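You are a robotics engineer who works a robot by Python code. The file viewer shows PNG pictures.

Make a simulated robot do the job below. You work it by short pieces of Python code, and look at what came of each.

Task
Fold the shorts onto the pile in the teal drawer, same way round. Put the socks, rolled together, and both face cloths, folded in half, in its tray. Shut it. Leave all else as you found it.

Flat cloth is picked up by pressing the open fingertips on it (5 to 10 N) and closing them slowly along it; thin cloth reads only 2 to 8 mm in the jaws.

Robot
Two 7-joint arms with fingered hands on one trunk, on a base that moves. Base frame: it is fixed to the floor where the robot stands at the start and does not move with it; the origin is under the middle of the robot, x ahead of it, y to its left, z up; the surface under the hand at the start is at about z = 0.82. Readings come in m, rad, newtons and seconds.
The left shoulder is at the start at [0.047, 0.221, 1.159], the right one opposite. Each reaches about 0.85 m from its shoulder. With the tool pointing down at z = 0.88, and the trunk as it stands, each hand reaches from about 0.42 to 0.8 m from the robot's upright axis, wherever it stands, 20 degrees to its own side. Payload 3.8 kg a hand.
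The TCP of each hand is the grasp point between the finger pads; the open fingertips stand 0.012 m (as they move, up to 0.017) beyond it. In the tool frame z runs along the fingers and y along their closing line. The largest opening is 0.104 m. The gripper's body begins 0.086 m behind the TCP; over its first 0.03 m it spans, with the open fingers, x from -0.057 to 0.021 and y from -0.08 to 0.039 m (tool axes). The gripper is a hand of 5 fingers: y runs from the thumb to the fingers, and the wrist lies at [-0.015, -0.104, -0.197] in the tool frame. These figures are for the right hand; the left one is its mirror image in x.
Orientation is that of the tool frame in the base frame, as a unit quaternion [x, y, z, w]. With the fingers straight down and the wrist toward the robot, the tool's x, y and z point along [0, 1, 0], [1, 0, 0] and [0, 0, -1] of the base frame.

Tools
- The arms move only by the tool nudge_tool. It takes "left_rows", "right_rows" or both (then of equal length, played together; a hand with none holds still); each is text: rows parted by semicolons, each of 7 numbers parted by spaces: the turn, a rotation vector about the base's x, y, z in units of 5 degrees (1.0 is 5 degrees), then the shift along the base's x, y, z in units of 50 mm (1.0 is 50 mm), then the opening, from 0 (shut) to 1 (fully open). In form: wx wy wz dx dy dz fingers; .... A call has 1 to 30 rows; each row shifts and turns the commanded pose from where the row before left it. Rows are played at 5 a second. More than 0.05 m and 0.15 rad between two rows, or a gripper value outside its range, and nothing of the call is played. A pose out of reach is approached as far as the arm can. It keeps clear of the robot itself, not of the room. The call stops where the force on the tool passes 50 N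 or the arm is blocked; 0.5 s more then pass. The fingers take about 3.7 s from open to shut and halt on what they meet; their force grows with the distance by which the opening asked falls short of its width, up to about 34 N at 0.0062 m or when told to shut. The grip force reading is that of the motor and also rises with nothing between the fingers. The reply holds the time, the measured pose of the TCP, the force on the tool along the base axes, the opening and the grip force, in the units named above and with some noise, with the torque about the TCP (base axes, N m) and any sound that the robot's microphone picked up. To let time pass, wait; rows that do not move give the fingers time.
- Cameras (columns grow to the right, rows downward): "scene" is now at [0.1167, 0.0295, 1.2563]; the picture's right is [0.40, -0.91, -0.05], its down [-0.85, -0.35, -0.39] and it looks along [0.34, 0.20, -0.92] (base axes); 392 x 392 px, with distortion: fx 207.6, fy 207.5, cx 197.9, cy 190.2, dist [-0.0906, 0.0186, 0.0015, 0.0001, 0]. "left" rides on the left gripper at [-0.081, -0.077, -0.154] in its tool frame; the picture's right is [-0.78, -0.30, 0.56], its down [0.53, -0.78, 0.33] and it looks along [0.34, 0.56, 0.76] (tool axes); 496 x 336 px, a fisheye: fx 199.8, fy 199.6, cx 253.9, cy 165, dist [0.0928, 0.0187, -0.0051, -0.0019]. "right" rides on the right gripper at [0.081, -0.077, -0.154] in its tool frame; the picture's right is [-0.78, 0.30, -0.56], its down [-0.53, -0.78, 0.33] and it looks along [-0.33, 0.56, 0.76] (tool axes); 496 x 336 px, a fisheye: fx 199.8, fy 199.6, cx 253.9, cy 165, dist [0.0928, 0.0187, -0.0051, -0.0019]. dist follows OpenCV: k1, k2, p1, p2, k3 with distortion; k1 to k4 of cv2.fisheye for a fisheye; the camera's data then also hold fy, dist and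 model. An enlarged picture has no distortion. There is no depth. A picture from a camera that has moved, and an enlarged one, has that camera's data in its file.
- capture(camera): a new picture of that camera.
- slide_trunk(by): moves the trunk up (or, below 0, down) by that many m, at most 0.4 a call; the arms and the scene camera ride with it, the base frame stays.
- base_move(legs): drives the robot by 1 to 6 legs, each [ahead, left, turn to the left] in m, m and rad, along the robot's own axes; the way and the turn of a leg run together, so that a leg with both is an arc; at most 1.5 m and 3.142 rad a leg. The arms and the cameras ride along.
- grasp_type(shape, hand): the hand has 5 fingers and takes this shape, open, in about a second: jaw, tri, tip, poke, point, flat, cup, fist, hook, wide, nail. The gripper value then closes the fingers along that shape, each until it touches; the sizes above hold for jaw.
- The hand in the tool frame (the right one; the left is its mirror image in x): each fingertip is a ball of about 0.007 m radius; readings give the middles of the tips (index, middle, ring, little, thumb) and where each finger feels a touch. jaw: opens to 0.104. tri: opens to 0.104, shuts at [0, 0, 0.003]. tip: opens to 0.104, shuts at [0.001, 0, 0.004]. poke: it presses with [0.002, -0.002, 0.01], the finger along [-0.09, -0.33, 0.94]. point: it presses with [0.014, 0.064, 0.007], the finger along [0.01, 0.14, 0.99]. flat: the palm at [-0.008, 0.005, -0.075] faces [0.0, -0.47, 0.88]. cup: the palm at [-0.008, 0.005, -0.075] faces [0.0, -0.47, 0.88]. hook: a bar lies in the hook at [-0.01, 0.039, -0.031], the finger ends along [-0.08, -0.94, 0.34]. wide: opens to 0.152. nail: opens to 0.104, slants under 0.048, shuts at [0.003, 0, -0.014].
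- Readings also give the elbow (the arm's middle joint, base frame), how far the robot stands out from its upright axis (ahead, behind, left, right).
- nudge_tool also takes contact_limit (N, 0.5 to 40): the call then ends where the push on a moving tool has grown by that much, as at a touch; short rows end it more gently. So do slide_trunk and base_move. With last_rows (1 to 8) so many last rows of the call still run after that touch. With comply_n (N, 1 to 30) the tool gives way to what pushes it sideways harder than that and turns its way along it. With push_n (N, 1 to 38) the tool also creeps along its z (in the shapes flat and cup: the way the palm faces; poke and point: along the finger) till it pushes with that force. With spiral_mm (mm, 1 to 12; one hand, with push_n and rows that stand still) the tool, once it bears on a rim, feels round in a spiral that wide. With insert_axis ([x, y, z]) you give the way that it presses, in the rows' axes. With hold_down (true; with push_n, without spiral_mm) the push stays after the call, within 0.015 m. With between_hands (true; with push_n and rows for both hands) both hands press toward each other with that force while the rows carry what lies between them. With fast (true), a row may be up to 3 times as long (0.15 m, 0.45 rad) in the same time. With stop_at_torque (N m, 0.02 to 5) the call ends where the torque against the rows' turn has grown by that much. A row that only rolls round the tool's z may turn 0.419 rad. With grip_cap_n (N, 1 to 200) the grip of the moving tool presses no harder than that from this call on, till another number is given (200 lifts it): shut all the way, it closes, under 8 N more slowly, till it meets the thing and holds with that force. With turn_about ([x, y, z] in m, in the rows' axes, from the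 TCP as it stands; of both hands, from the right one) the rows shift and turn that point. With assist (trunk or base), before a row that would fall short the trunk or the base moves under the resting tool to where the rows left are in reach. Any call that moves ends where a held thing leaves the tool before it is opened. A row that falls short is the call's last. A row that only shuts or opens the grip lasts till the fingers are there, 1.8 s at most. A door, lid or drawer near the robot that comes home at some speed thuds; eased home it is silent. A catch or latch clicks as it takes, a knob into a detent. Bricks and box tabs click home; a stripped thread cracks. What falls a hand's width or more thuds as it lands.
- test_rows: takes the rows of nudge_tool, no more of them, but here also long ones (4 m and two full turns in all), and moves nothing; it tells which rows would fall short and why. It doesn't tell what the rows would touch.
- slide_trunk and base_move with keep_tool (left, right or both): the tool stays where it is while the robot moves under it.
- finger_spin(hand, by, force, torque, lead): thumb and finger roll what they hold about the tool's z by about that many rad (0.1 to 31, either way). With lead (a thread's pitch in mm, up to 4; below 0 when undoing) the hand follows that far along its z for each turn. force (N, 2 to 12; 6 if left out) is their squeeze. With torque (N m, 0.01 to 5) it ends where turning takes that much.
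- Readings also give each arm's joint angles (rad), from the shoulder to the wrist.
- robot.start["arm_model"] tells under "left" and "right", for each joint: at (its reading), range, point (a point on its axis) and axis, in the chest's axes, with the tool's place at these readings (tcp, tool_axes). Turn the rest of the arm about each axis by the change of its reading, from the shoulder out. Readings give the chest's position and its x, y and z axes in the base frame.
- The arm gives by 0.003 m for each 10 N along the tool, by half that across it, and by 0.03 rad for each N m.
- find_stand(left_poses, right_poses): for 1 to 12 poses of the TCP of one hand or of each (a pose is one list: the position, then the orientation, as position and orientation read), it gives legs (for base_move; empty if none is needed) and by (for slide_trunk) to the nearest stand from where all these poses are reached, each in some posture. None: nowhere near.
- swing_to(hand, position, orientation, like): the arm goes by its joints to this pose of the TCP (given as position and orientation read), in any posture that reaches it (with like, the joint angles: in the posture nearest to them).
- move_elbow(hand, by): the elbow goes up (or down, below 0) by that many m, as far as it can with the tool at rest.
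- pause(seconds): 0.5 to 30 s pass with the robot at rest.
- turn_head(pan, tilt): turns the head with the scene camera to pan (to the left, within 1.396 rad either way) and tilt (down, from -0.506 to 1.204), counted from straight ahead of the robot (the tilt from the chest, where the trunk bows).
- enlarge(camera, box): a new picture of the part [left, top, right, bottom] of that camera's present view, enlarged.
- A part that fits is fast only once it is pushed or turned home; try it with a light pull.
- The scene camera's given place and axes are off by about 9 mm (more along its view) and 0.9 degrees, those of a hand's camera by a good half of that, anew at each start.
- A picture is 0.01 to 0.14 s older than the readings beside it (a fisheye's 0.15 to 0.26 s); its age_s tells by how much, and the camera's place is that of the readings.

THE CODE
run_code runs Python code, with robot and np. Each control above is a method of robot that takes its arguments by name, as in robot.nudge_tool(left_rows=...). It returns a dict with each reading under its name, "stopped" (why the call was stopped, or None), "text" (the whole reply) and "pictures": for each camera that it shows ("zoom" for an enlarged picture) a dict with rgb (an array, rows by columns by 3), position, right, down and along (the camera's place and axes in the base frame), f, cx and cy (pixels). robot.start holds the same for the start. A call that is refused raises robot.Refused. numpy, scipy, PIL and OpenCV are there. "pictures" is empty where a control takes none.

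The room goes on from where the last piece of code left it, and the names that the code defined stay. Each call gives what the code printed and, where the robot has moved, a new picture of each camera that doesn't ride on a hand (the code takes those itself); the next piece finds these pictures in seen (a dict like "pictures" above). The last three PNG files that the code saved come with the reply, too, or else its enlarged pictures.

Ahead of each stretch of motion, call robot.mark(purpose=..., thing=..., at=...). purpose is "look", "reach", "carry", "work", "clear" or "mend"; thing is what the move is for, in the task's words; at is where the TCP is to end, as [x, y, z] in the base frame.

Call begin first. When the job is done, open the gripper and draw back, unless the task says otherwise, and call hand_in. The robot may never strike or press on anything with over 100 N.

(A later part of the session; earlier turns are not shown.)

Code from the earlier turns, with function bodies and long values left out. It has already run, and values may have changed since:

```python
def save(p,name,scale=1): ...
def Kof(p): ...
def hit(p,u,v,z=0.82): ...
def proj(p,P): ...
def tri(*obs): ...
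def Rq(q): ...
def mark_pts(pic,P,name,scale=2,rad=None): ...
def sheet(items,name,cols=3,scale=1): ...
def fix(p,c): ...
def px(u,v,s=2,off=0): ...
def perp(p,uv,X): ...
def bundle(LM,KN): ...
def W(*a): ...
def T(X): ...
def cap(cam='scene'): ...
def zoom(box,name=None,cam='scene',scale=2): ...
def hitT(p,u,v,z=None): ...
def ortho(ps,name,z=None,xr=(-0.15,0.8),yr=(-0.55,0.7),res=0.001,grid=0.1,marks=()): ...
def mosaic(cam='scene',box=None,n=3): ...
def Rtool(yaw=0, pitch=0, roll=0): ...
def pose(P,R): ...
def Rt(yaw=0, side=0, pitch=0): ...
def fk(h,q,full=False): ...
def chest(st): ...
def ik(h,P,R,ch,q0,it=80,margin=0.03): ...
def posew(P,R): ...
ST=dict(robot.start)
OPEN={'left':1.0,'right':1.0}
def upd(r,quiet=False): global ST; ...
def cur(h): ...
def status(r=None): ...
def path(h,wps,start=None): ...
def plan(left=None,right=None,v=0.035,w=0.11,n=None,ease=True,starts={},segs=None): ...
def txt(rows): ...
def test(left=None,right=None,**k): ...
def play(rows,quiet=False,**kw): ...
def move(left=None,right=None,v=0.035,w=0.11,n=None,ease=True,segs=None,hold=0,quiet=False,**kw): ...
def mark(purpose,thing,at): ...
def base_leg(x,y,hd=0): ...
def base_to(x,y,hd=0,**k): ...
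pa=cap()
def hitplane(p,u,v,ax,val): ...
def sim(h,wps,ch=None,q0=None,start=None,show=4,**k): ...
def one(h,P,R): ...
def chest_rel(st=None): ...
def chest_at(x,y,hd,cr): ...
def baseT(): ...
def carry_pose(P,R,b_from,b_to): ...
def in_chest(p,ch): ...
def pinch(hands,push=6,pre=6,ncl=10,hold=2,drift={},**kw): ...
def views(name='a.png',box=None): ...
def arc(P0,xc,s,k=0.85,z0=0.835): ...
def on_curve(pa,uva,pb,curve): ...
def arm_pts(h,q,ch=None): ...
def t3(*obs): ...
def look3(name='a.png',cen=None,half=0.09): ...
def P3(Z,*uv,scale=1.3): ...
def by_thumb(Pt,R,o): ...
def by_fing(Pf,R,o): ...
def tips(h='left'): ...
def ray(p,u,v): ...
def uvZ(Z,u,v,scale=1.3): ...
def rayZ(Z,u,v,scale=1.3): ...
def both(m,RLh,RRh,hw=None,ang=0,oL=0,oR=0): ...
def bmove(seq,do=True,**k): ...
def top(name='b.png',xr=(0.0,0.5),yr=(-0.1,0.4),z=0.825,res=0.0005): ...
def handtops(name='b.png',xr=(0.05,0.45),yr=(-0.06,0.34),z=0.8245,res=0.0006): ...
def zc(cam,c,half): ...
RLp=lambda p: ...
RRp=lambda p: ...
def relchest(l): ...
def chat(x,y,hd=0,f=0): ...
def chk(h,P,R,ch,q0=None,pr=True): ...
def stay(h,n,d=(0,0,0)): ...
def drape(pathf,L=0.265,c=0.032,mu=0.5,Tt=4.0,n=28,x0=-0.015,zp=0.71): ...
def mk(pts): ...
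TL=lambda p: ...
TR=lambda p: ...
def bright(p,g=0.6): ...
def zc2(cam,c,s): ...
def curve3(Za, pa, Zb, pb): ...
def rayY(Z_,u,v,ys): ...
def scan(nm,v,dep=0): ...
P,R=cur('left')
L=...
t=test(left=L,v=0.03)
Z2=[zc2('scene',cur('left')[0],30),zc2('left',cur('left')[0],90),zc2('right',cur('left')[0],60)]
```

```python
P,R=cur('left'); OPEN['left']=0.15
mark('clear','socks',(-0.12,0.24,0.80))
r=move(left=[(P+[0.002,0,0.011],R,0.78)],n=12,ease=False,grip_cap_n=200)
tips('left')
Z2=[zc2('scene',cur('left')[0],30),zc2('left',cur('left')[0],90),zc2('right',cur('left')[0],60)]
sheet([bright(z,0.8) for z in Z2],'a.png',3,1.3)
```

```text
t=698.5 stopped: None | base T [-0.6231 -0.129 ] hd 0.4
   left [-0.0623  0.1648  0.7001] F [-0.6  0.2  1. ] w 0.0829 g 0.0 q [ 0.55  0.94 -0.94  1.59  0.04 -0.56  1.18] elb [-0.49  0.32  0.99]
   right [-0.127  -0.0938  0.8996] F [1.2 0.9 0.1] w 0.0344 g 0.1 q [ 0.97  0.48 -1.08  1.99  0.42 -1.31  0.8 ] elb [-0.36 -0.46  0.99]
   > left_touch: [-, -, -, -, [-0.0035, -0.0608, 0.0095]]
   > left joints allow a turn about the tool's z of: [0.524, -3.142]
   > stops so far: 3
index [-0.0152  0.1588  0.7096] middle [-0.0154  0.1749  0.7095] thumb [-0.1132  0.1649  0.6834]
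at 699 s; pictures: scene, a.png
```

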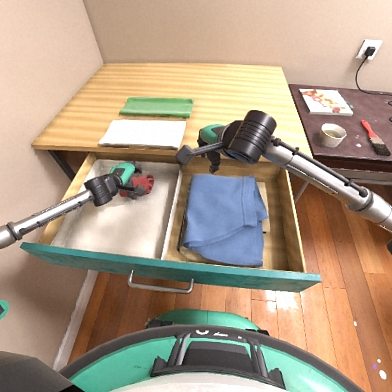

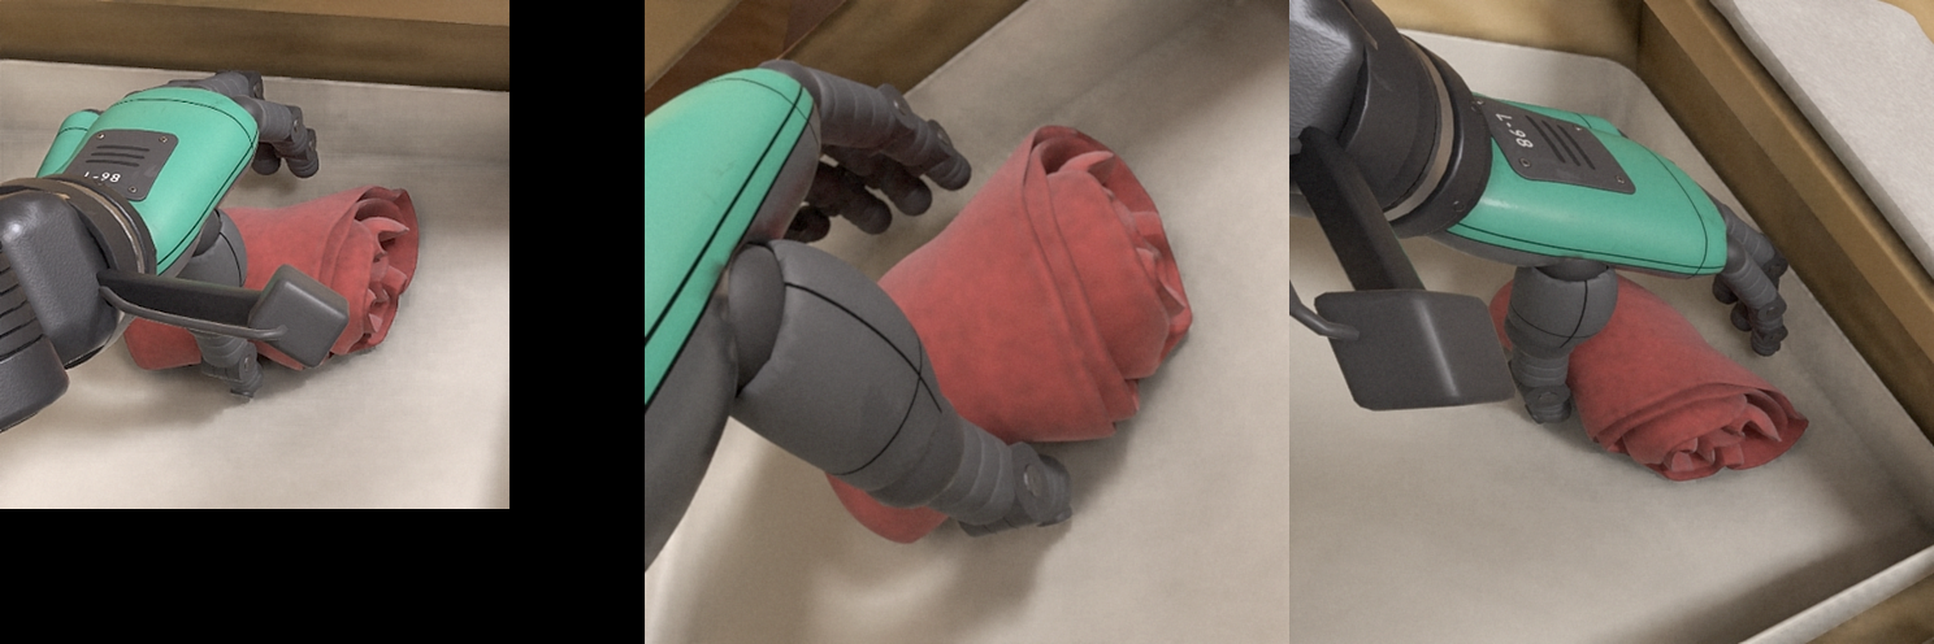

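```python
P,R=cur('left'); PR,RR=cur('right')
r=move(left=[(P+[-0.012,0,0.012],R,0.8),(P+[-0.03,0.004,0.045],R,0.8)],v=0.015,quiet=True)
RWL=Rt(-6,0,6); RWR=Rt(26,0,6)
mark('reach','white face cloth',(0.003,0.24,0.832))
L=[((-0.10,0.21,0.85),Rt(-3,0,12),0.5),((-0.03,0.238,0.878),RWL,0.26),((0.002,0.24,0.860),RWL,0.24)]
R_=[((-0.10,-0.05,0.90),RR,0.3),((-0.025,0.03,0.882),RWR,0.25),((0.002,0.045,0.858),RWR,0.24)]
sim('left',L,show=3); sim('right',R_,show=3)
t=test(left=L,right=R_)
if 'every row' in t['text']: r=move(left=L,right=R_)
Z=look3('a.png',np.array([-0.0,0.14,0.80]),0.17)
handtops('b.png',xr=(-0.06,0.2),yr=(-0.04,0.32),z=0.829)
a=zoom([90,150,190,230],'c.png',scale=2)
```

```text
0 [-0.0914  0.1692  0.7452] e 0.000 [ 0.49  1.1  -0.9   1.82  0.09 -0.64  1.21] elb [-0.51  0.34  1.02]
3 [-0.0991  0.1915  0.812 ] e 0.000 [ 0.59  1.29 -0.89  1.96  0.39 -0.66  1.06] elb [-0.52  0.37  1.08]
6 [-0.0955  0.2164  0.8582] e 0.000 [ 0.72  1.39 -0.89  1.96  0.75 -0.67  0.79] elb [-0.52  0.38  1.11]
9 [-0.0309  0.2379  0.878 ] e 0.000 [ 0.92  1.16 -0.88  1.63  1.06 -0.83  0.34] elb [-0.47  0.35  1.08]
11 [0.002 0.24  0.86 ] e 0.000 [ 0.97  1.03 -0.89  1.45  1.05 -0.82  0.25] elb [-0.44  0.33  1.06]
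0 [-0.1268 -0.0938  0.8994] e 0.000 [ 0.97  0.48 -1.08  1.99  0.42 -1.31  0.8 ] elb [-0.36 -0.46  0.99]
3 [-0.0854 -0.0309  0.899 ] e 0.000 [ 1.07  0.25 -1.12  1.69  0.42 -1.28  0.77] elb [-0.33 -0.39  1.  ]
6 [-0.0229  0.0314  0.881 ] e 0.000 [ 1.19 -0.05 -1.12  1.15  0.48 -1.11  0.65] elb [-0.32 -0.31  1.03]
8 [0.002 0.045 0.858] e 0.000 [ 1.22 -0.16 -1.13  0.89  0.5  -0.98  0.58] elb [-0.32 -0.27  1.04]
11 rows: every row is in reach
left fingertips at the last pose, as now bent (base frame): [[0.352, 0.405, 0.861], [0.353, 0.422, 0.861], [0.352, 0.439, 0.864], [0.35, 0.453, 0.88], [0.255, 0.411, 0.852]]
right fingertips at the last pose, as now bent (base frame): [[0.344, 0.236, 0.857], [0.353, 0.221, 0.857], [0.362, 0.207, 0.861], [0.37, 0.196, 0.873], [0.305, 0.204, 0.853]]
t=703.0 stopped: None | base T [-0.6231 -0.129 ] hd 0.4
   left [0.0014 0.2399 0.8595] F [-0.1  0.1  0.1] w 0.0241 g 0.0 q [ 0.98  1.04 -0.9   1.45  1.06 -0.81  0.25] elb [-0.44  0.33  1.06]
   right [0.002  0.0449 0.8581] F [1.1 0.3 0.4] w 0.0269 g 0.1 q [ 1.3  -0.13 -1.28  0.89  0.62 -0.94  0.66] elb [-0.31 -0.28  1.06]
   > left joints allow a turn about the tool's z of: [1.222, -2.269]
   > right joints allow a turn about the tool's z of: [0.698, -0.698]
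   > stops so far: 3
at 703 s; pictures: scene, a.png, b.png, c.png
```

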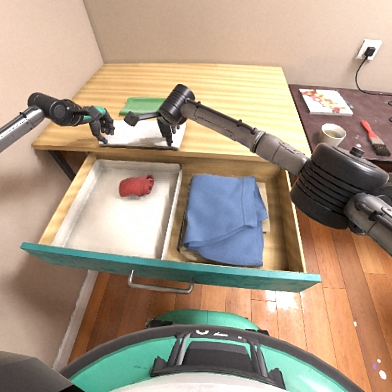

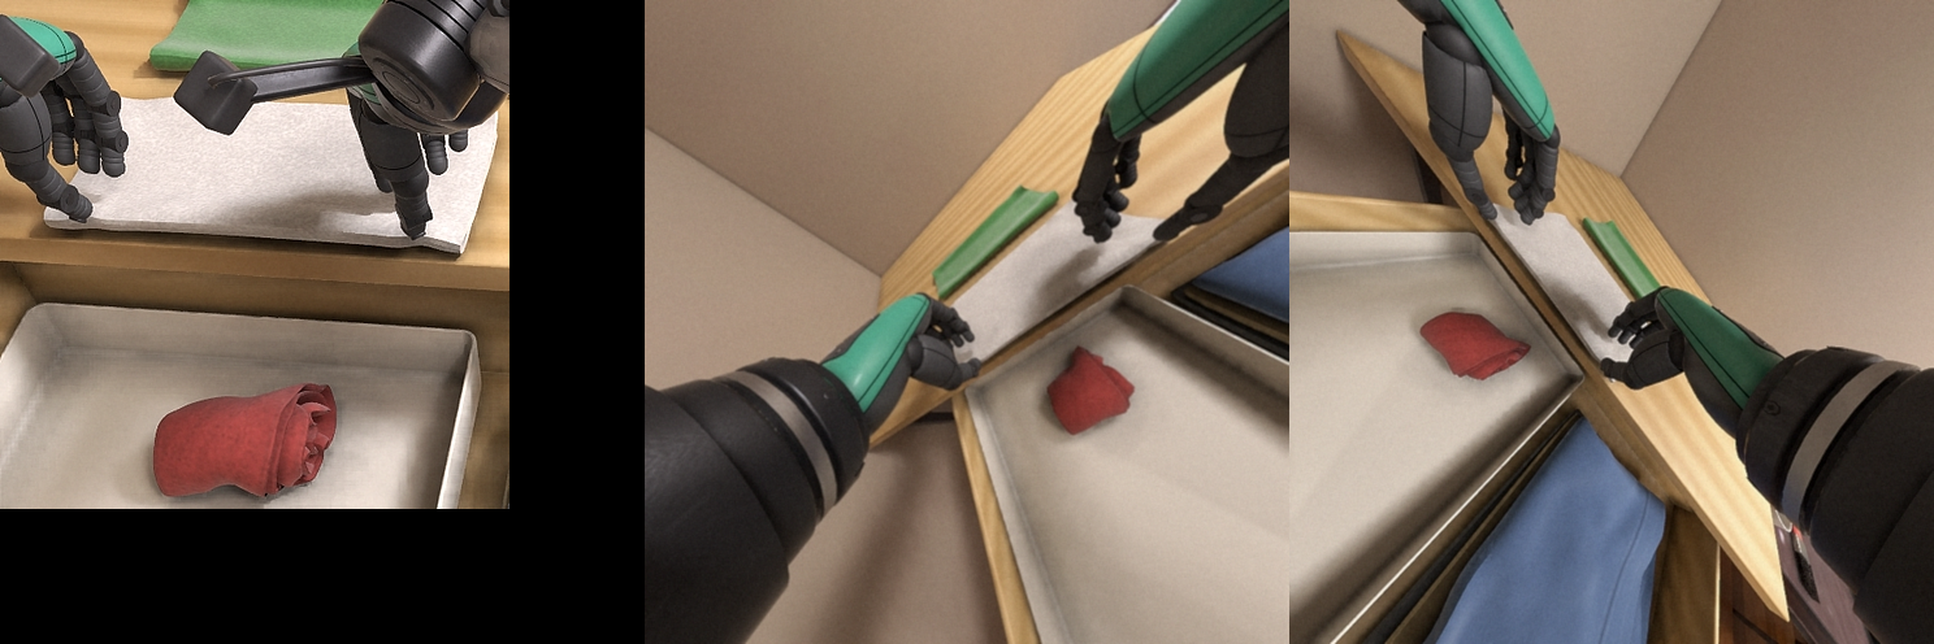

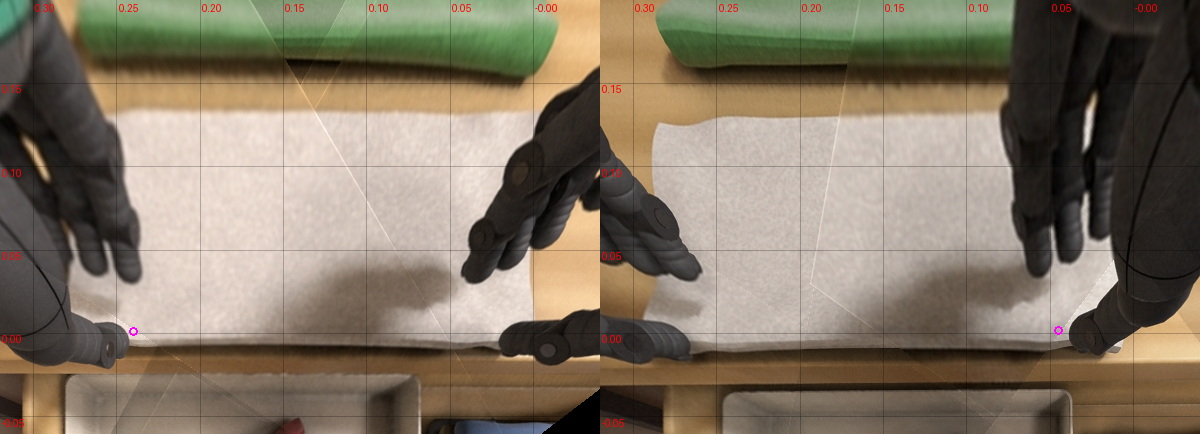

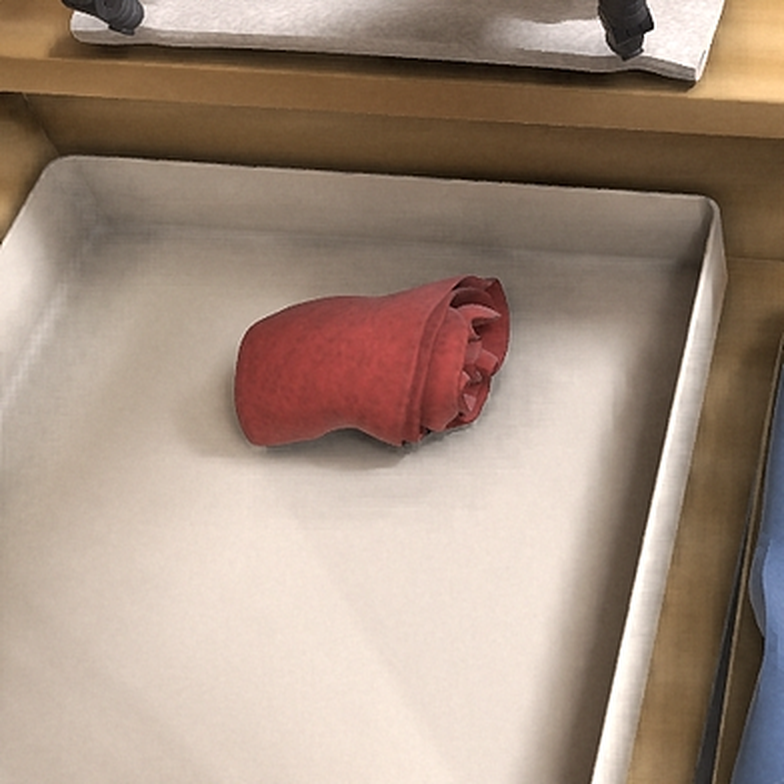

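```python
s_=a['rgb'].shape[1]/784
print('roll near',hitT(a,260*s_,445*s_,z=0.685),hitT(a,400*s_,445*s_,z=0.685),'far',hitT(a,490*s_,280*s_,z=0.70))
r=move(left=[((0.001,0.24,0.842),RWL,0.27)],right=[((-0.001,0.045,0.840),RWR,0.27)],n=2,quiet=True)
r=pinch(['left','right'],push=5,pre=4,ncl=7,hold=2,drift={'left':(0.008,-0.001,0),'right':(0.007,0.003,0)})
tips('left'); tips('right')
Z=[zc2('left',cur('left')[0],50),zc2('left',cur('right')[0],35),zc2('right',cur('left')[0],35),zc2('right',cur('right')[0],50)]
sheet(Z,'a.png',4,1)
```

```text
roll near [-0.1131  0.2049  0.685 ] [-0.107   0.1406  0.685 ] far [-0.0184  0.1172  0.7   ]
t=707.0 stopped: None | base T [-0.623 -0.129] hd 0.4
   left [0.0101 0.2392 0.8341] F [-0.2  0.5  6.5] w 0.0064 g 33.8 q [ 0.96  0.98 -0.92  1.37  1.03 -0.76  0.23] elb [-0.43  0.32  1.05]
   right [0.0051 0.0499 0.8329] F [0.5 1.1 5.4] w 0.0073 g 34.1 q [ 1.31 -0.18 -1.36  0.78  0.66 -0.84  0.67] elb [-0.31 -0.27  1.06]
   > left joints allow a turn about the tool's z of: [1.047, -2.094]
   > right joints allow a turn about the tool's z of: [0.524, -0.524]
   > stops so far: 3
index [0.0199 0.2288 0.8312] middle [0.023  0.2479 0.8317] thumb [0.0088 0.2386 0.8345]
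index [0.0161 0.0599 0.8305] middle [0.0203 0.0436 0.8309] thumb [0.0021 0.0497 0.8321]
at 707 s; pictures: scene, a.png
```

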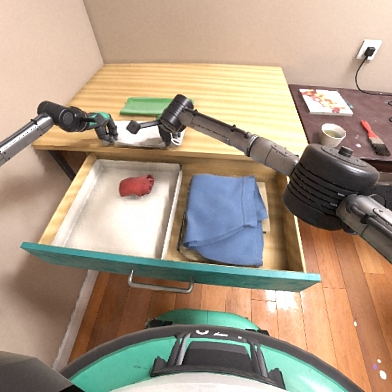

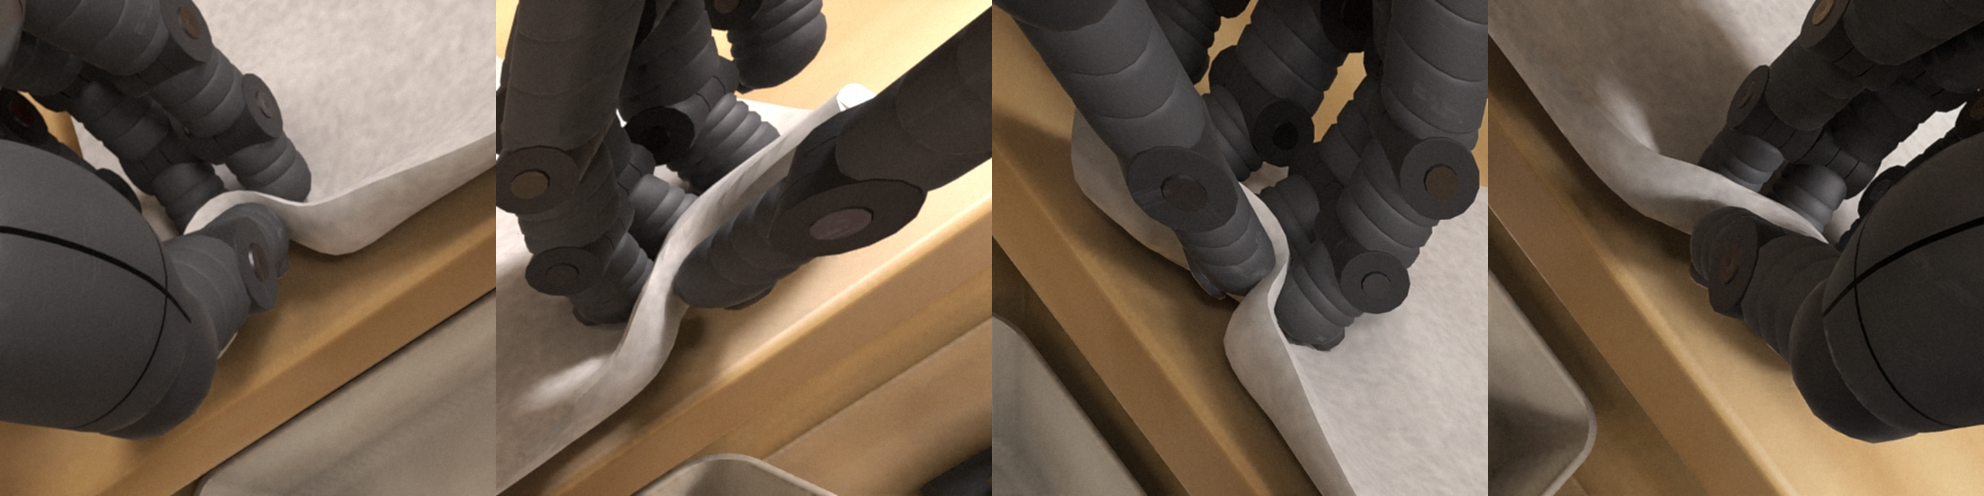

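```python
def aty(p,u,v,y):
    o=T(p['position']); a_=hitT(p,u,v,z=0.5); d=a_-o; return np.round(o+d*(y-o[1])/d[1],3)
for nm,uv in(('bracket',(190,48)),('rail end',(200,47)),('towel top',(172,47)),('towel bottom',(180,110)),('towel bottom2',(97,127))):
    print(nm,[aty(pa,*uv,y) for y in(0.55,0.50,0.47)])
HW=0.096; ym=0.170
WL=lambda p:Rt(-9,0,p); WR=lambda p:Rt(12,0,p)
seq1=[both((0.006,0.146,0.872),Rt(-6,0,6),Rt(25,0,6),hw=0.095,ang=-1),both((-0.045,0.158,0.94),WL(10),Rt(18,0,10)),both((-0.122,ym,0.90),WL(12),WR(12)),both((-0.128,ym,0.84),WL(14),WR(14))]
seq2=[both((-0.136,ym,0.808),WL(15),WR(15)),both((-0.195,ym,0.755),WL(12),WR(12)),both((-0.255,ym,0.695),WL(3),WR(3))]
q,e=sim('left',[s[0] for s in seq1+seq2],show=2); q,e=sim('right',[s[1] for s in seq1+seq2],show=3)
bmove(seq1+seq2,do=False)
```

```text
bracket [array([-0.466,  0.55 ,  1.296]), array([-0.475,  0.5  ,  1.296]), array([-0.48 ,  0.47 ,  1.296])]
rail end [array([-0.44 ,  0.55 ,  1.294]), array([-0.451,  0.5  ,  1.295]), array([-0.457,  0.47 ,  1.295])]
towel top [array([-0.511,  0.55 ,  1.304]), array([-0.515,  0.5  ,  1.304]), array([-0.518,  0.47 ,  1.304])]
towel bottom [array([-0.518,  0.55 ,  1.148]), array([-0.523,  0.5  ,  1.16 ]), array([-0.525,  0.47 ,  1.168])]
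towel bottom2 [array([-0.755,  0.55 ,  1.149]), array([-0.74 ,  0.5  ,  1.162]), array([-0.73 ,  0.47 ,  1.169])]
0 [0.0101 0.2392 0.8341] e 0.000 [ 0.96  0.98 -0.92  1.37  1.04 -0.77  0.23] elb [-0.44  0.32  1.05]
2 [0.0045 0.2422 0.8849] e 0.000 [ 1.01  1.04 -0.88  1.46  1.09 -0.85  0.22] elb [-0.44  0.34  1.07]
4 [-0.0414  0.2533  0.9396] e 0.000 [ 0.95  1.28 -0.82  1.7   1.21 -0.82  0.24] elb [-0.49  0.37  1.1 ]
6 [-0.1092  0.2645  0.9154] e 0.000 [ 0.77  1.59 -0.86  1.94  1.22 -0.55  0.38] elb [-0.56  0.39  1.16]
8 [-0.1263  0.266   0.8564] e 0.000 [ 0.68  1.6  -0.97  1.94  0.93 -0.34  0.62] elb [-0.56  0.39  1.15]
10 [-0.1465  0.266   0.7931] e 0.000 [ 0.59  1.55 -1.06  1.9   0.38 -0.23  1.1 ] elb [-0.56  0.38  1.14]
12 [-0.2018  0.266   0.7485] e 0.000 [ 0.49  1.6  -1.14  1.95 -0.16 -0.23  1.62] elb [-0.56  0.39  1.15]
14 [-0.2455  0.266   0.7049] e 0.000 [ 0.44  1.57 -1.19  1.93 -0.09 -0.25  1.53] elb [-0.56  0.39  1.14]
15 [-0.255  0.266  0.695] e 0.000 [ 0.42  1.56 -1.2   1.93 -0.07 -0.26  1.51] elb [-0.56  0.39  1.13]
0 [0.0051 0.0499 0.8329] e 0.000 [ 1.31 -0.18 -1.36  0.78  0.66 -0.84  0.67] elb [-0.31 -0.27  1.06]
3 [-0.0161  0.0562  0.9195] e 0.000 [ 1.4  -0.1  -1.33  1.07  0.61 -1.1   0.87] elb [-0.3  -0.29  1.08]
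6 [-0.1097  0.0725  0.915 ] e 0.000 [ 1.34 -0.07 -1.43  1.44  0.39 -1.4   1.26] elb [-0.3  -0.3   1.06]
9 [-0.1319  0.074   0.8206] e 0.000 [ 1.2  -0.07 -1.59  1.4   0.18 -1.31  1.45] elb [-0.32 -0.3   1.02]
12 [-0.2019  0.074   0.7484] e 0.000 [ 1.06 -0.08 -1.7   1.43  0.1  -1.35  1.56] elb [-0.35 -0.29  0.99]
15 [-0.255  0.074  0.695] e 0.000 [ 0.96 -0.11 -1.74  1.38  0.15 -1.34  1.57] elb [-0.37 -0.28  0.96]
15 rows: every row is in reach
left fingertips at the last pose, as now bent (base frame): [[0.057, 0.398, 0.688], [0.058, 0.417, 0.688], [0.053, 0.434, 0.69], [0.055, 0.449, 0.703], [0.045, 0.407, 0.692]]
right fingertips at the last pose, as now bent (base frame): [[0.082, 0.224, 0.688], [0.084, 0.208, 0.689], [0.084, 0.191, 0.692], [0.09, 0.178, 0.704], [0.066, 0.216, 0.692]]
at 707 s; pictures: scene
```

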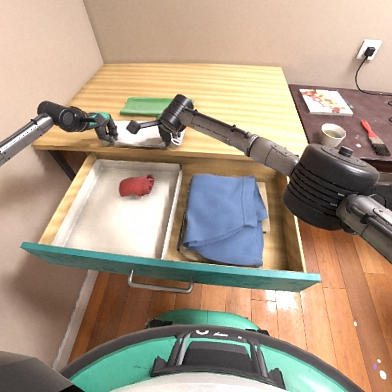

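```python
mark('carry','white face cloth',seq2[-1][0][0])
r=upd(robot.move_elbow(hand='left',by=-0.05))
q,e=sim('left',[s[0] for s in seq1+seq2],show=2)
r=bmove(seq1,v=0.03)
Z=look3('a.png',np.array([-0.125,0.17,0.77]),0.16)
```

```text
t=708.1 stopped: None | base T [-0.623 -0.129] hd 0.4
   left [0.0104 0.2373 0.8347] F [-0.2 -1.6  6.5] w 0.0059 g 34.3 q [ 0.75  0.83 -0.52  1.37  0.89 -0.91  0.09] elb [-0.44  0.3   1.  ]
   right [0.0058 0.0495 0.8333] F [1.  1.4 5.5] w 0.0062 g 34.0 q [ 1.31 -0.18 -1.36  0.78  0.66 -0.84  0.67] elb [-0.31 -0.27  1.06]
   > stops so far: 3
0 [0.0104 0.2373 0.8347] e 0.000 [ 0.75  0.83 -0.52  1.37  0.89 -0.91  0.09] elb [-0.44  0.3   1.01]
2 [0.0042 0.2427 0.8853] e 0.000 [ 0.78  0.89 -0.48  1.46  0.94 -1.01  0.1 ] elb [-0.44  0.31  1.02]
4 [-0.0416  0.2533  0.9397] e 0.000 [ 0.63  1.1  -0.35  1.71  1.08 -1.    0.14] elb [-0.49  0.35  1.05]
6 [-0.1094  0.2645  0.9152] e 0.000 [-0.    1.7  -0.15  1.94  1.23 -0.45  0.45] elb [-0.55  0.38  1.19]
8 [-0.1263  0.266   0.8562] e 0.000 [ 0.11  1.63 -0.43  1.94  0.89 -0.31  0.69] elb [-0.56  0.39  1.16]
10 [-0.1466  0.266   0.793 ] e 0.000 [ 0.05  1.54 -0.51  1.9   0.43 -0.24  1.03] elb [-0.56  0.38  1.13]
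12 [-0.2018  0.266   0.7485] e 0.000 [-0.06  1.61 -0.61  1.95 -0.24 -0.24  1.72] elb [-0.56  0.39  1.15]
14 [-0.2455  0.266   0.7049] e 0.000 [-0.13  1.58 -0.62  1.93 -0.11 -0.25  1.56] elb [-0.56  0.39  1.14]
15 [-0.255  0.266  0.695] e 0.000 [-0.14  1.56 -0.63  1.93 -0.07 -0.25  1.5 ] elb [-0.57  0.38  1.13]
11 rows: every row is in reach
left fingertips at the last pose, as now bent (base frame): [[0.183, 0.416, 0.834], [0.183, 0.435, 0.835], [0.177, 0.45, 0.836], [0.177, 0.465, 0.849], [0.171, 0.425, 0.836]]
right fingertips at the last pose, as now bent (base frame): [[0.206, 0.241, 0.836], [0.209, 0.223, 0.835], [0.209, 0.206, 0.838], [0.212, 0.192, 0.85], [0.191, 0.232, 0.836]]
t=710.8 stopped: None | base T [-0.623 -0.129] hd 0.4
   left [-0.1291  0.2667  0.8349] F [ 0.2 -1.4 -0.4] w 0.0022 g 34.1 q [ 0.11  1.59 -0.46  1.93  0.78 -0.3   0.76] elb [-0.56  0.39  1.15]
   right [-0.1277  0.0728  0.8357] F [1.1 1.8 0.2] w 0.0045 g 33.4 q [ 1.26 -0.07 -1.61  1.42  0.26 -1.33  1.46] elb [-0.31 -0.3   1.04]
   > left joints allow a turn about the tool's z of: [0.0, -2.793]
   > right joints allow a turn about the tool's z of: [0.698, -1.222]
   > stops so far: 3
at 711 s; pictures: scene, a.png
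```

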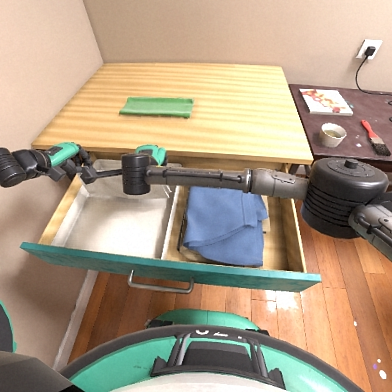

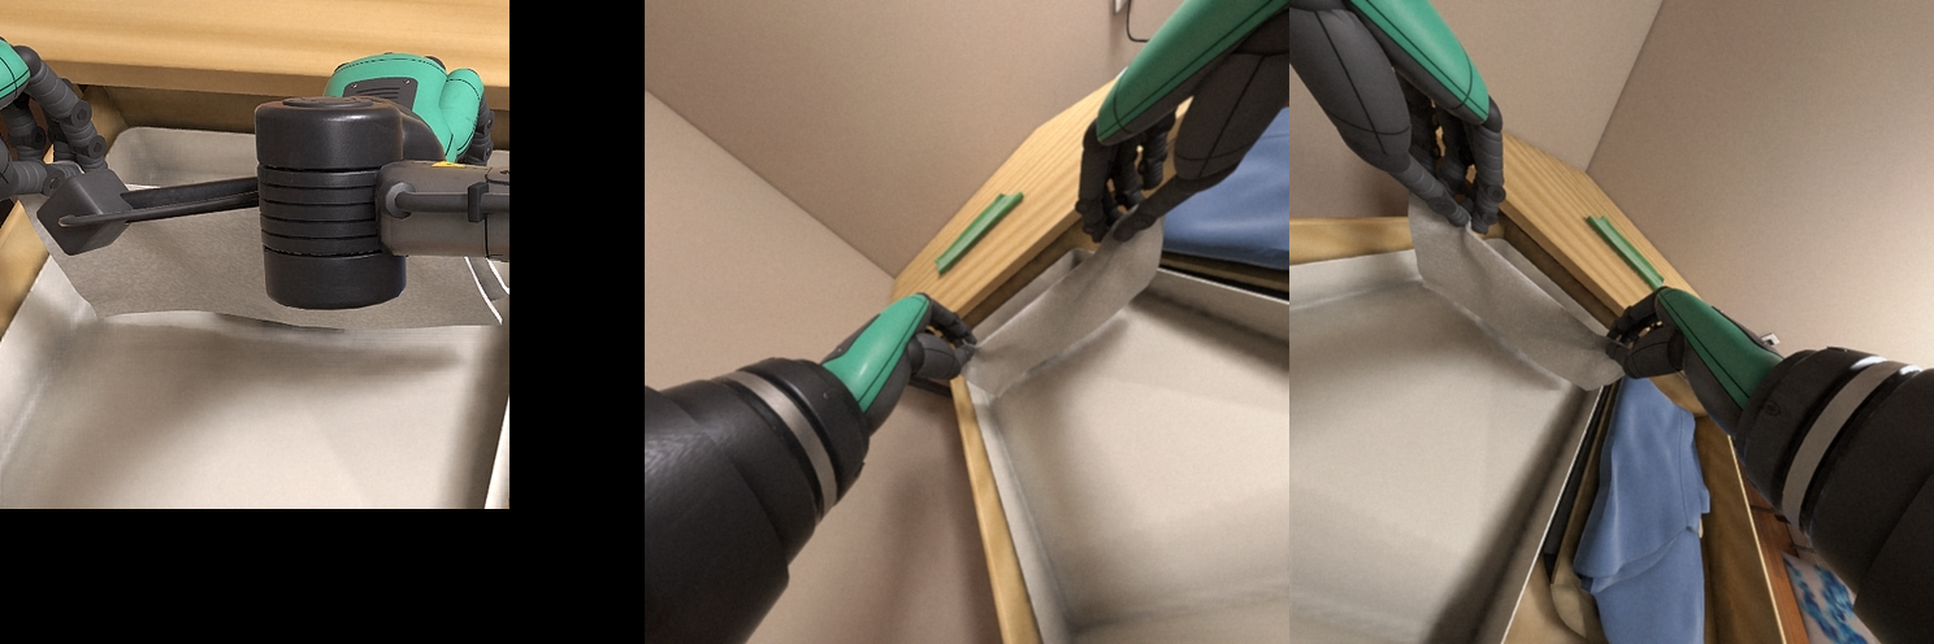

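```python
Z=[zc2('scene',(-0.128,0.04,0.74),22),zc2('scene',(-0.128,0.29,0.72),22),zc2('right',(-0.128,0.05,0.72),40),zc2('left',(-0.128,0.29,0.72),40)]
sheet([bright(z,0.9) for z in Z],'a.png',4,1)
```

```text
at 713 s; pictures: a.png
```

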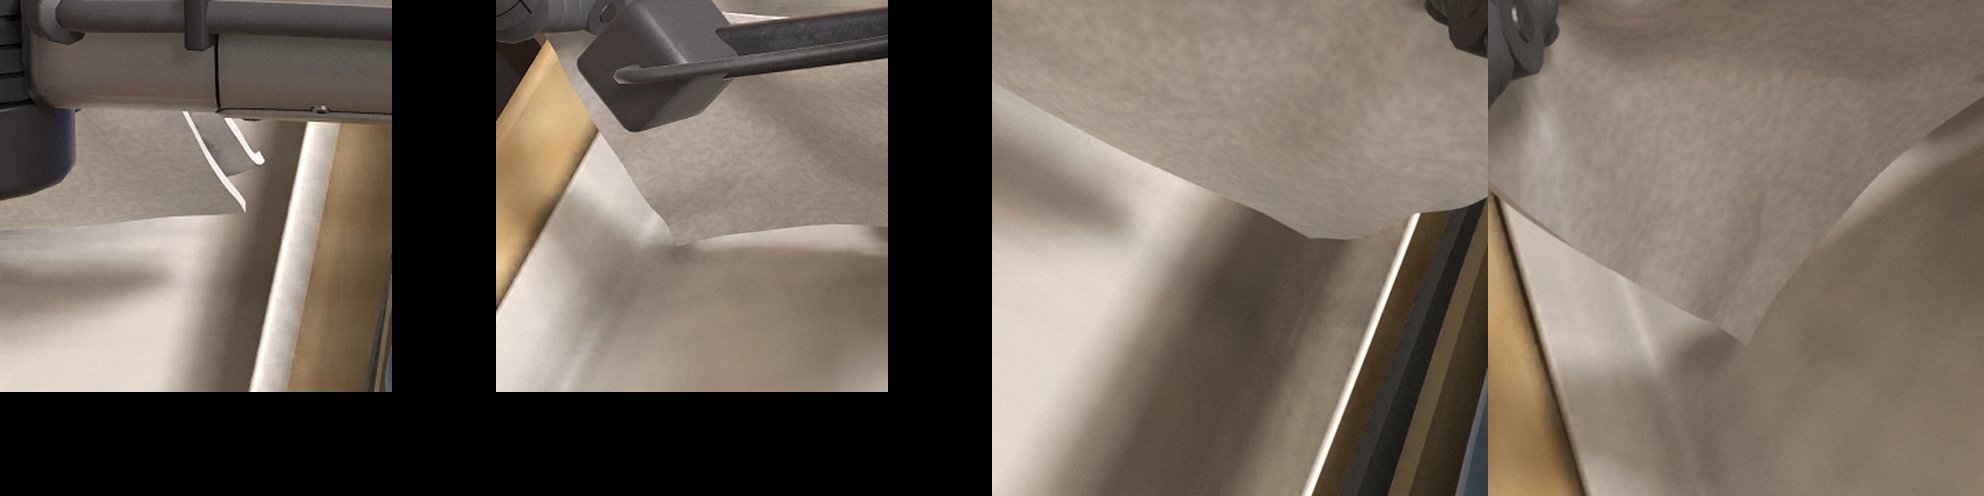

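```python
print('right corner',P3(Z,(246,211),(1310,238),scale=1))
print('left corner',P3(Z,(678,245),(1747,345),scale=1))
p_,u_,v_=uvZ(Z,262,160,scale=1); print('far layer',[hitT(p_,u_,v_,z=z) for z in(0.70,0.71,0.72,0.73)])
```

```text
right corner (array([-0.1129,  0.0311,  0.7082]), [0.0033, 0.0033])
left corner (array([-0.1498,  0.2967,  0.7141]), [0.0031, 0.0031])
far layer [array([-0.0789,  0.0314,  0.7   ]), array([-0.0861,  0.0289,  0.71  ]), array([-0.0932,  0.0263,  0.72  ]), array([-0.1003,  0.0237,  0.73  ])]
at 713 s; pictures: none, as the robot has not moved
```

```python
print(ST['stands out'])
HW=0.0955; ym=0.172
seq2=[both((-0.132,ym,0.803),WL(15),WR(15)),both((-0.168,ym,0.788),WL(15),WR(15)),both((-0.212,ym,0.745),WL(11),WR(11)),both((-0.252,ym,0.698),WL(4),WR(4))]
q,e=sim('left',[s[0] for s in seq2],show=3,v=0.02)
r=bmove(seq2,v=0.02)
print(ST['stands out'])
Z=look3('a.png',np.array([-0.19,0.17,0.69]),0.17)
handtops('b.png',xr=(-0.35,0.03),yr=(-0.02,0.36),z=0.681)
```

```text
[0.55, 0.36, 0.58, 0.36]
0 [-0.1291  0.2667  0.8349] e 0.000 [ 0.11  1.59 -0.46  1.93  0.78 -0.3   0.75] elb [-0.56  0.39  1.15]
3 [-0.1402  0.2675  0.7971] e 0.000 [ 0.    1.53 -0.45  1.89  0.45 -0.23  1.  ] elb [-0.56  0.38  1.13]
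6 [-0.1897  0.2675  0.7698] e 0.000 [ 0.04  1.66 -0.67  1.97 -0.32 -0.23  1.83] elb [-0.56  0.39  1.16]
9 [-0.2266  0.2675  0.7289] e 0.000 [-0.    1.62 -0.73  1.96 -0.34 -0.25  1.81] elb [-0.56  0.39  1.15]
12 [-0.252   0.2675  0.698 ] e 0.000 [-0.06  1.58 -0.72  1.93 -0.17 -0.25  1.61] elb [-0.56  0.39  1.14]
12 rows: every row is in reach
left fingertips at the last pose, as now bent (base frame): [[0.06, 0.403, 0.694], [0.061, 0.421, 0.695], [0.053, 0.437, 0.698], [0.055, 0.453, 0.711], [0.049, 0.411, 0.7]]
right fingertips at the last pose, as now bent (base frame): [[0.082, 0.231, 0.695], [0.084, 0.212, 0.695], [0.084, 0.195, 0.699], [0.09, 0.183, 0.711], [0.068, 0.222, 0.699]]
t=715.8 stopped: None | base T [-0.623 -0.129] hd 0.4
   left [-0.2517  0.2684  0.6981] F [ 0.4 -0.4  0.3] w 0.0022 g 33.8 q [-0.04  1.57 -0.73  1.93 -0.15 -0.25  1.59] elb [-0.56  0.39  1.14]
   right [-0.2516  0.0773  0.6986] F [1.6 1.3 0.7] w 0.0045 g 33.9 q [ 0.85 -0.1  -1.62  1.38  0.01 -1.34  1.47] elb [-0.39 -0.29  0.94]
   > left joints allow a turn about the tool's z of: [0.175, -2.793]
   > right joints allow a turn about the tool's z of: [0.349, -1.222]
   > stops so far: 3
[0.43, 0.36, 0.57, 0.36]
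at 716 s; pictures: scene, a.png, b.png
```

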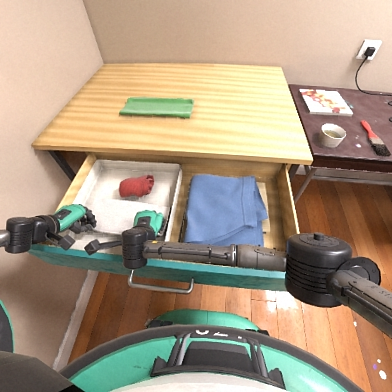

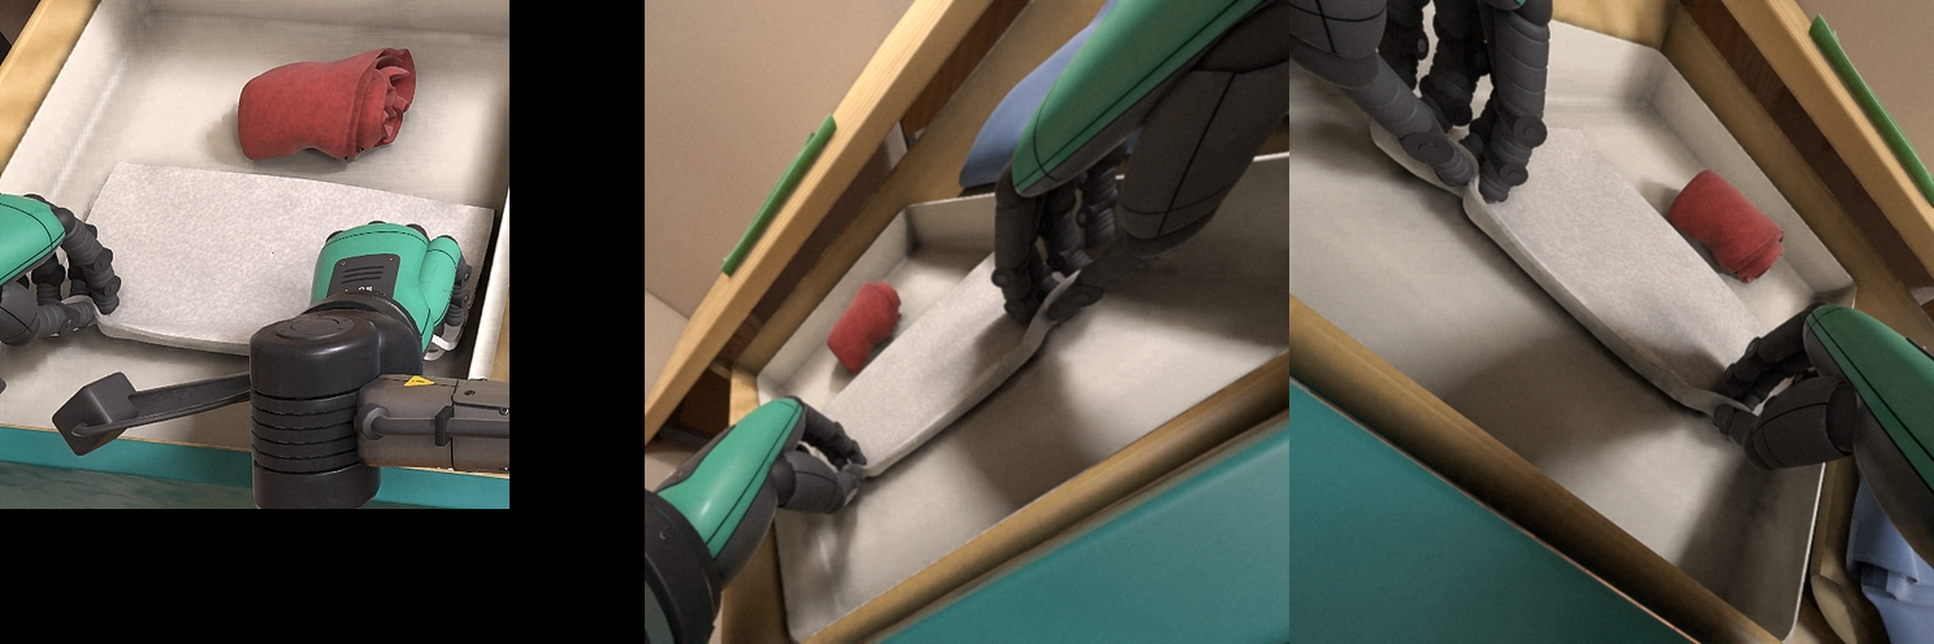

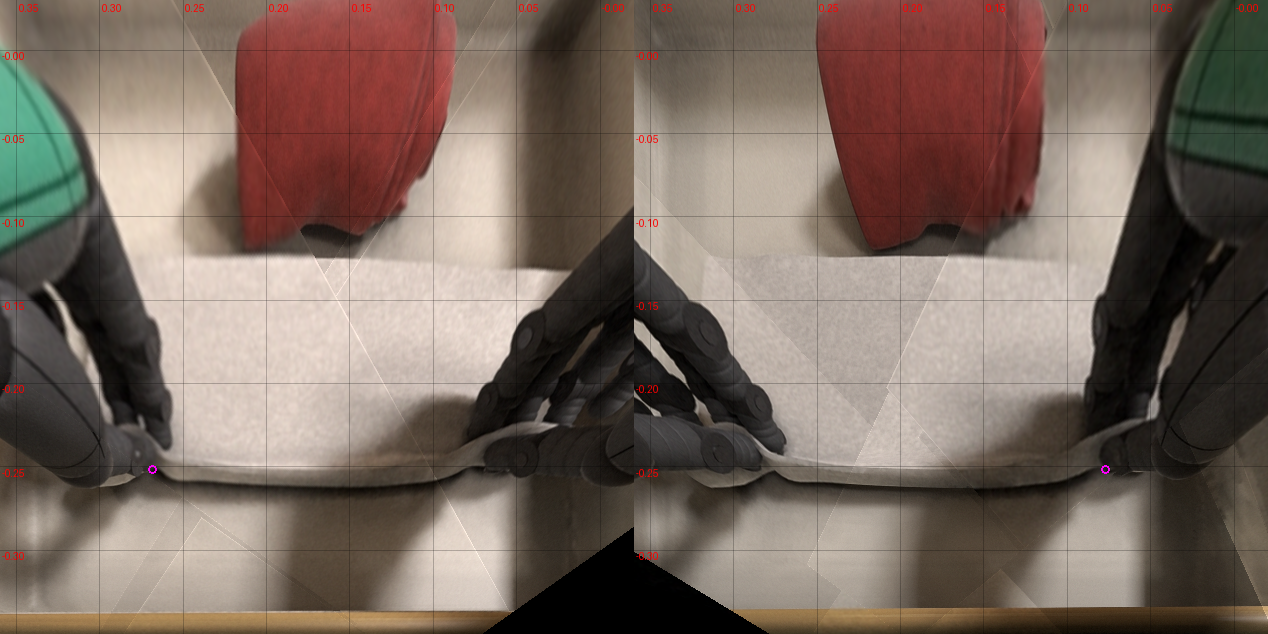

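```python
PL,RL=cur('left'); PR,RR=cur('right')
mark('clear','white face cloth',PL+[0.02,-0.01,0.1])
r=move(left=[(PL+[0,0,-0.001],RL,0.3),(PL+[0.002,0,0.04],RL,0.32)],right=[(PR+[0,0,-0.001],RR,0.3),(PR+[0.002,0,0.04],RR,0.32)],segs=[5.5,2],quiet=True)
mark('reach','green face cloth',(0.19,0.132,0.835))
L=[((-0.18,0.235,0.86),Rt(-4,0,6),0.25),((-0.05,0.175,0.96),Rt(0,0,8),0.15),((0.10,0.135,0.99),Rt(0,0,10),0.08)]
R_=[((-0.225,0.03,0.86),Rt(14,0,6),0.3),((-0.17,-0.08,0.97),Rt(20,0,6),0.27),((-0.12,-0.13,1.02),Rt(24,0,6),0.27)]
sim('left',L,show=3); t=test(left=L,right=R_)
if 'every row' in t['text']: r=move(left=L,right=R_)
I=top('b.png',xr=(-0.38,0.06),yr=(-0.06,0.40),z=0.682)
for f in(0.3,0.45,0.6):
    chk('left',(0.19,0.132,0.835),Rt(0,0,8),chat(-0.623,-0.129,0.4,f),ST['left_joint angles'])
```

```text
0 [-0.25    0.2683  0.7388] e 0.000 [-0.01  1.73 -0.75  2.03 -0.15 -0.26  1.7 ] elb [-0.56  0.39  1.18]
3 [-0.2143  0.2512  0.8121] e 0.000 [-0.08  1.92 -0.53  2.15  0.15 -0.31  1.65] elb [-0.54  0.37  1.24]
6 [-0.1584  0.2244  0.8838] e 0.000 [-0.22  2.16 -0.22  2.16  0.45 -0.33  1.68] elb [-0.5   0.34  1.3 ]
9 [-0.0855  0.189   0.9434] e 0.000 [-0.36  2.48  0.    2.01  0.75 -0.25  1.75] elb [-0.45  0.27  1.35]
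12 [-0.0023  0.1598  0.9747] e 0.000 [-0.57  2.54  0.27  1.71  1.35 -0.32  1.21] elb [-0.4   0.25  1.33]
15 [0.0865 0.1378 0.9896] e 0.000 [-0.93  2.54  0.71  1.28  1.58 -0.51  0.78] elb [-0.35  0.25  1.26]
16 [0.1   0.135 0.99 ] e 0.000 [-1.02  2.54  0.83  1.2   1.56 -0.56  0.73] elb [-0.34  0.24  1.25]
16 rows: every row is in reach
left fingertips at the last pose, as now bent (base frame): [[0.438, 0.314, 0.99], [0.436, 0.331, 0.99], [0.435, 0.347, 0.993], [0.433, 0.362, 1.006], [0.391, 0.315, 0.983]]
right fingertips at the last pose, as now bent (base frame): [[0.242, 0.046, 1.018], [0.251, 0.032, 1.018], [0.26, 0.017, 1.021], [0.268, 0.005, 1.034], [0.205, 0.017, 1.014]]
t=723.1 stopped: None | base T [-0.623 -0.129] hd 0.4
   left [0.1008 0.135  0.9898] F [0.4 0.6 0.1] w 0.0092 g 0.1 q [-0.99  2.56  0.77  1.2   1.61 -0.53  0.72] elb [-0.34  0.24  1.25]
   right [-0.1198 -0.1308  1.019 ] F [1.4 0.6 0.5] w 0.0280 g 0.0 q [ 1.23  0.51 -0.94  2.01  0.76 -1.55  0.76] elb [-0.33 -0.47  1.05]
   > left joints allow a turn about the tool's z of: [0.349, -0.349]
   > right joints allow a turn about the tool's z of: [2.618, -3.491]
   > stops so far: 3
   left (0.19, 0.132, 0.835) e 0.057 [-1.12  2.54  0.92  1.09  1.44 -0.45  0.75] elb [-0.3   0.24  1.13]
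   left (0.19, 0.132, 0.835) e 0.032 [-1.12  2.54  1.1   1.03  1.44 -0.58  0.62] elb [-0.29  0.24  1.08]
   left (0.19, 0.132, 0.835) e 0.012 [-1.12  2.54  1.32  0.99  1.38 -0.74  0.54] elb [-0.27  0.24  1.04]
at 723 s; pictures: scene, b.png
```

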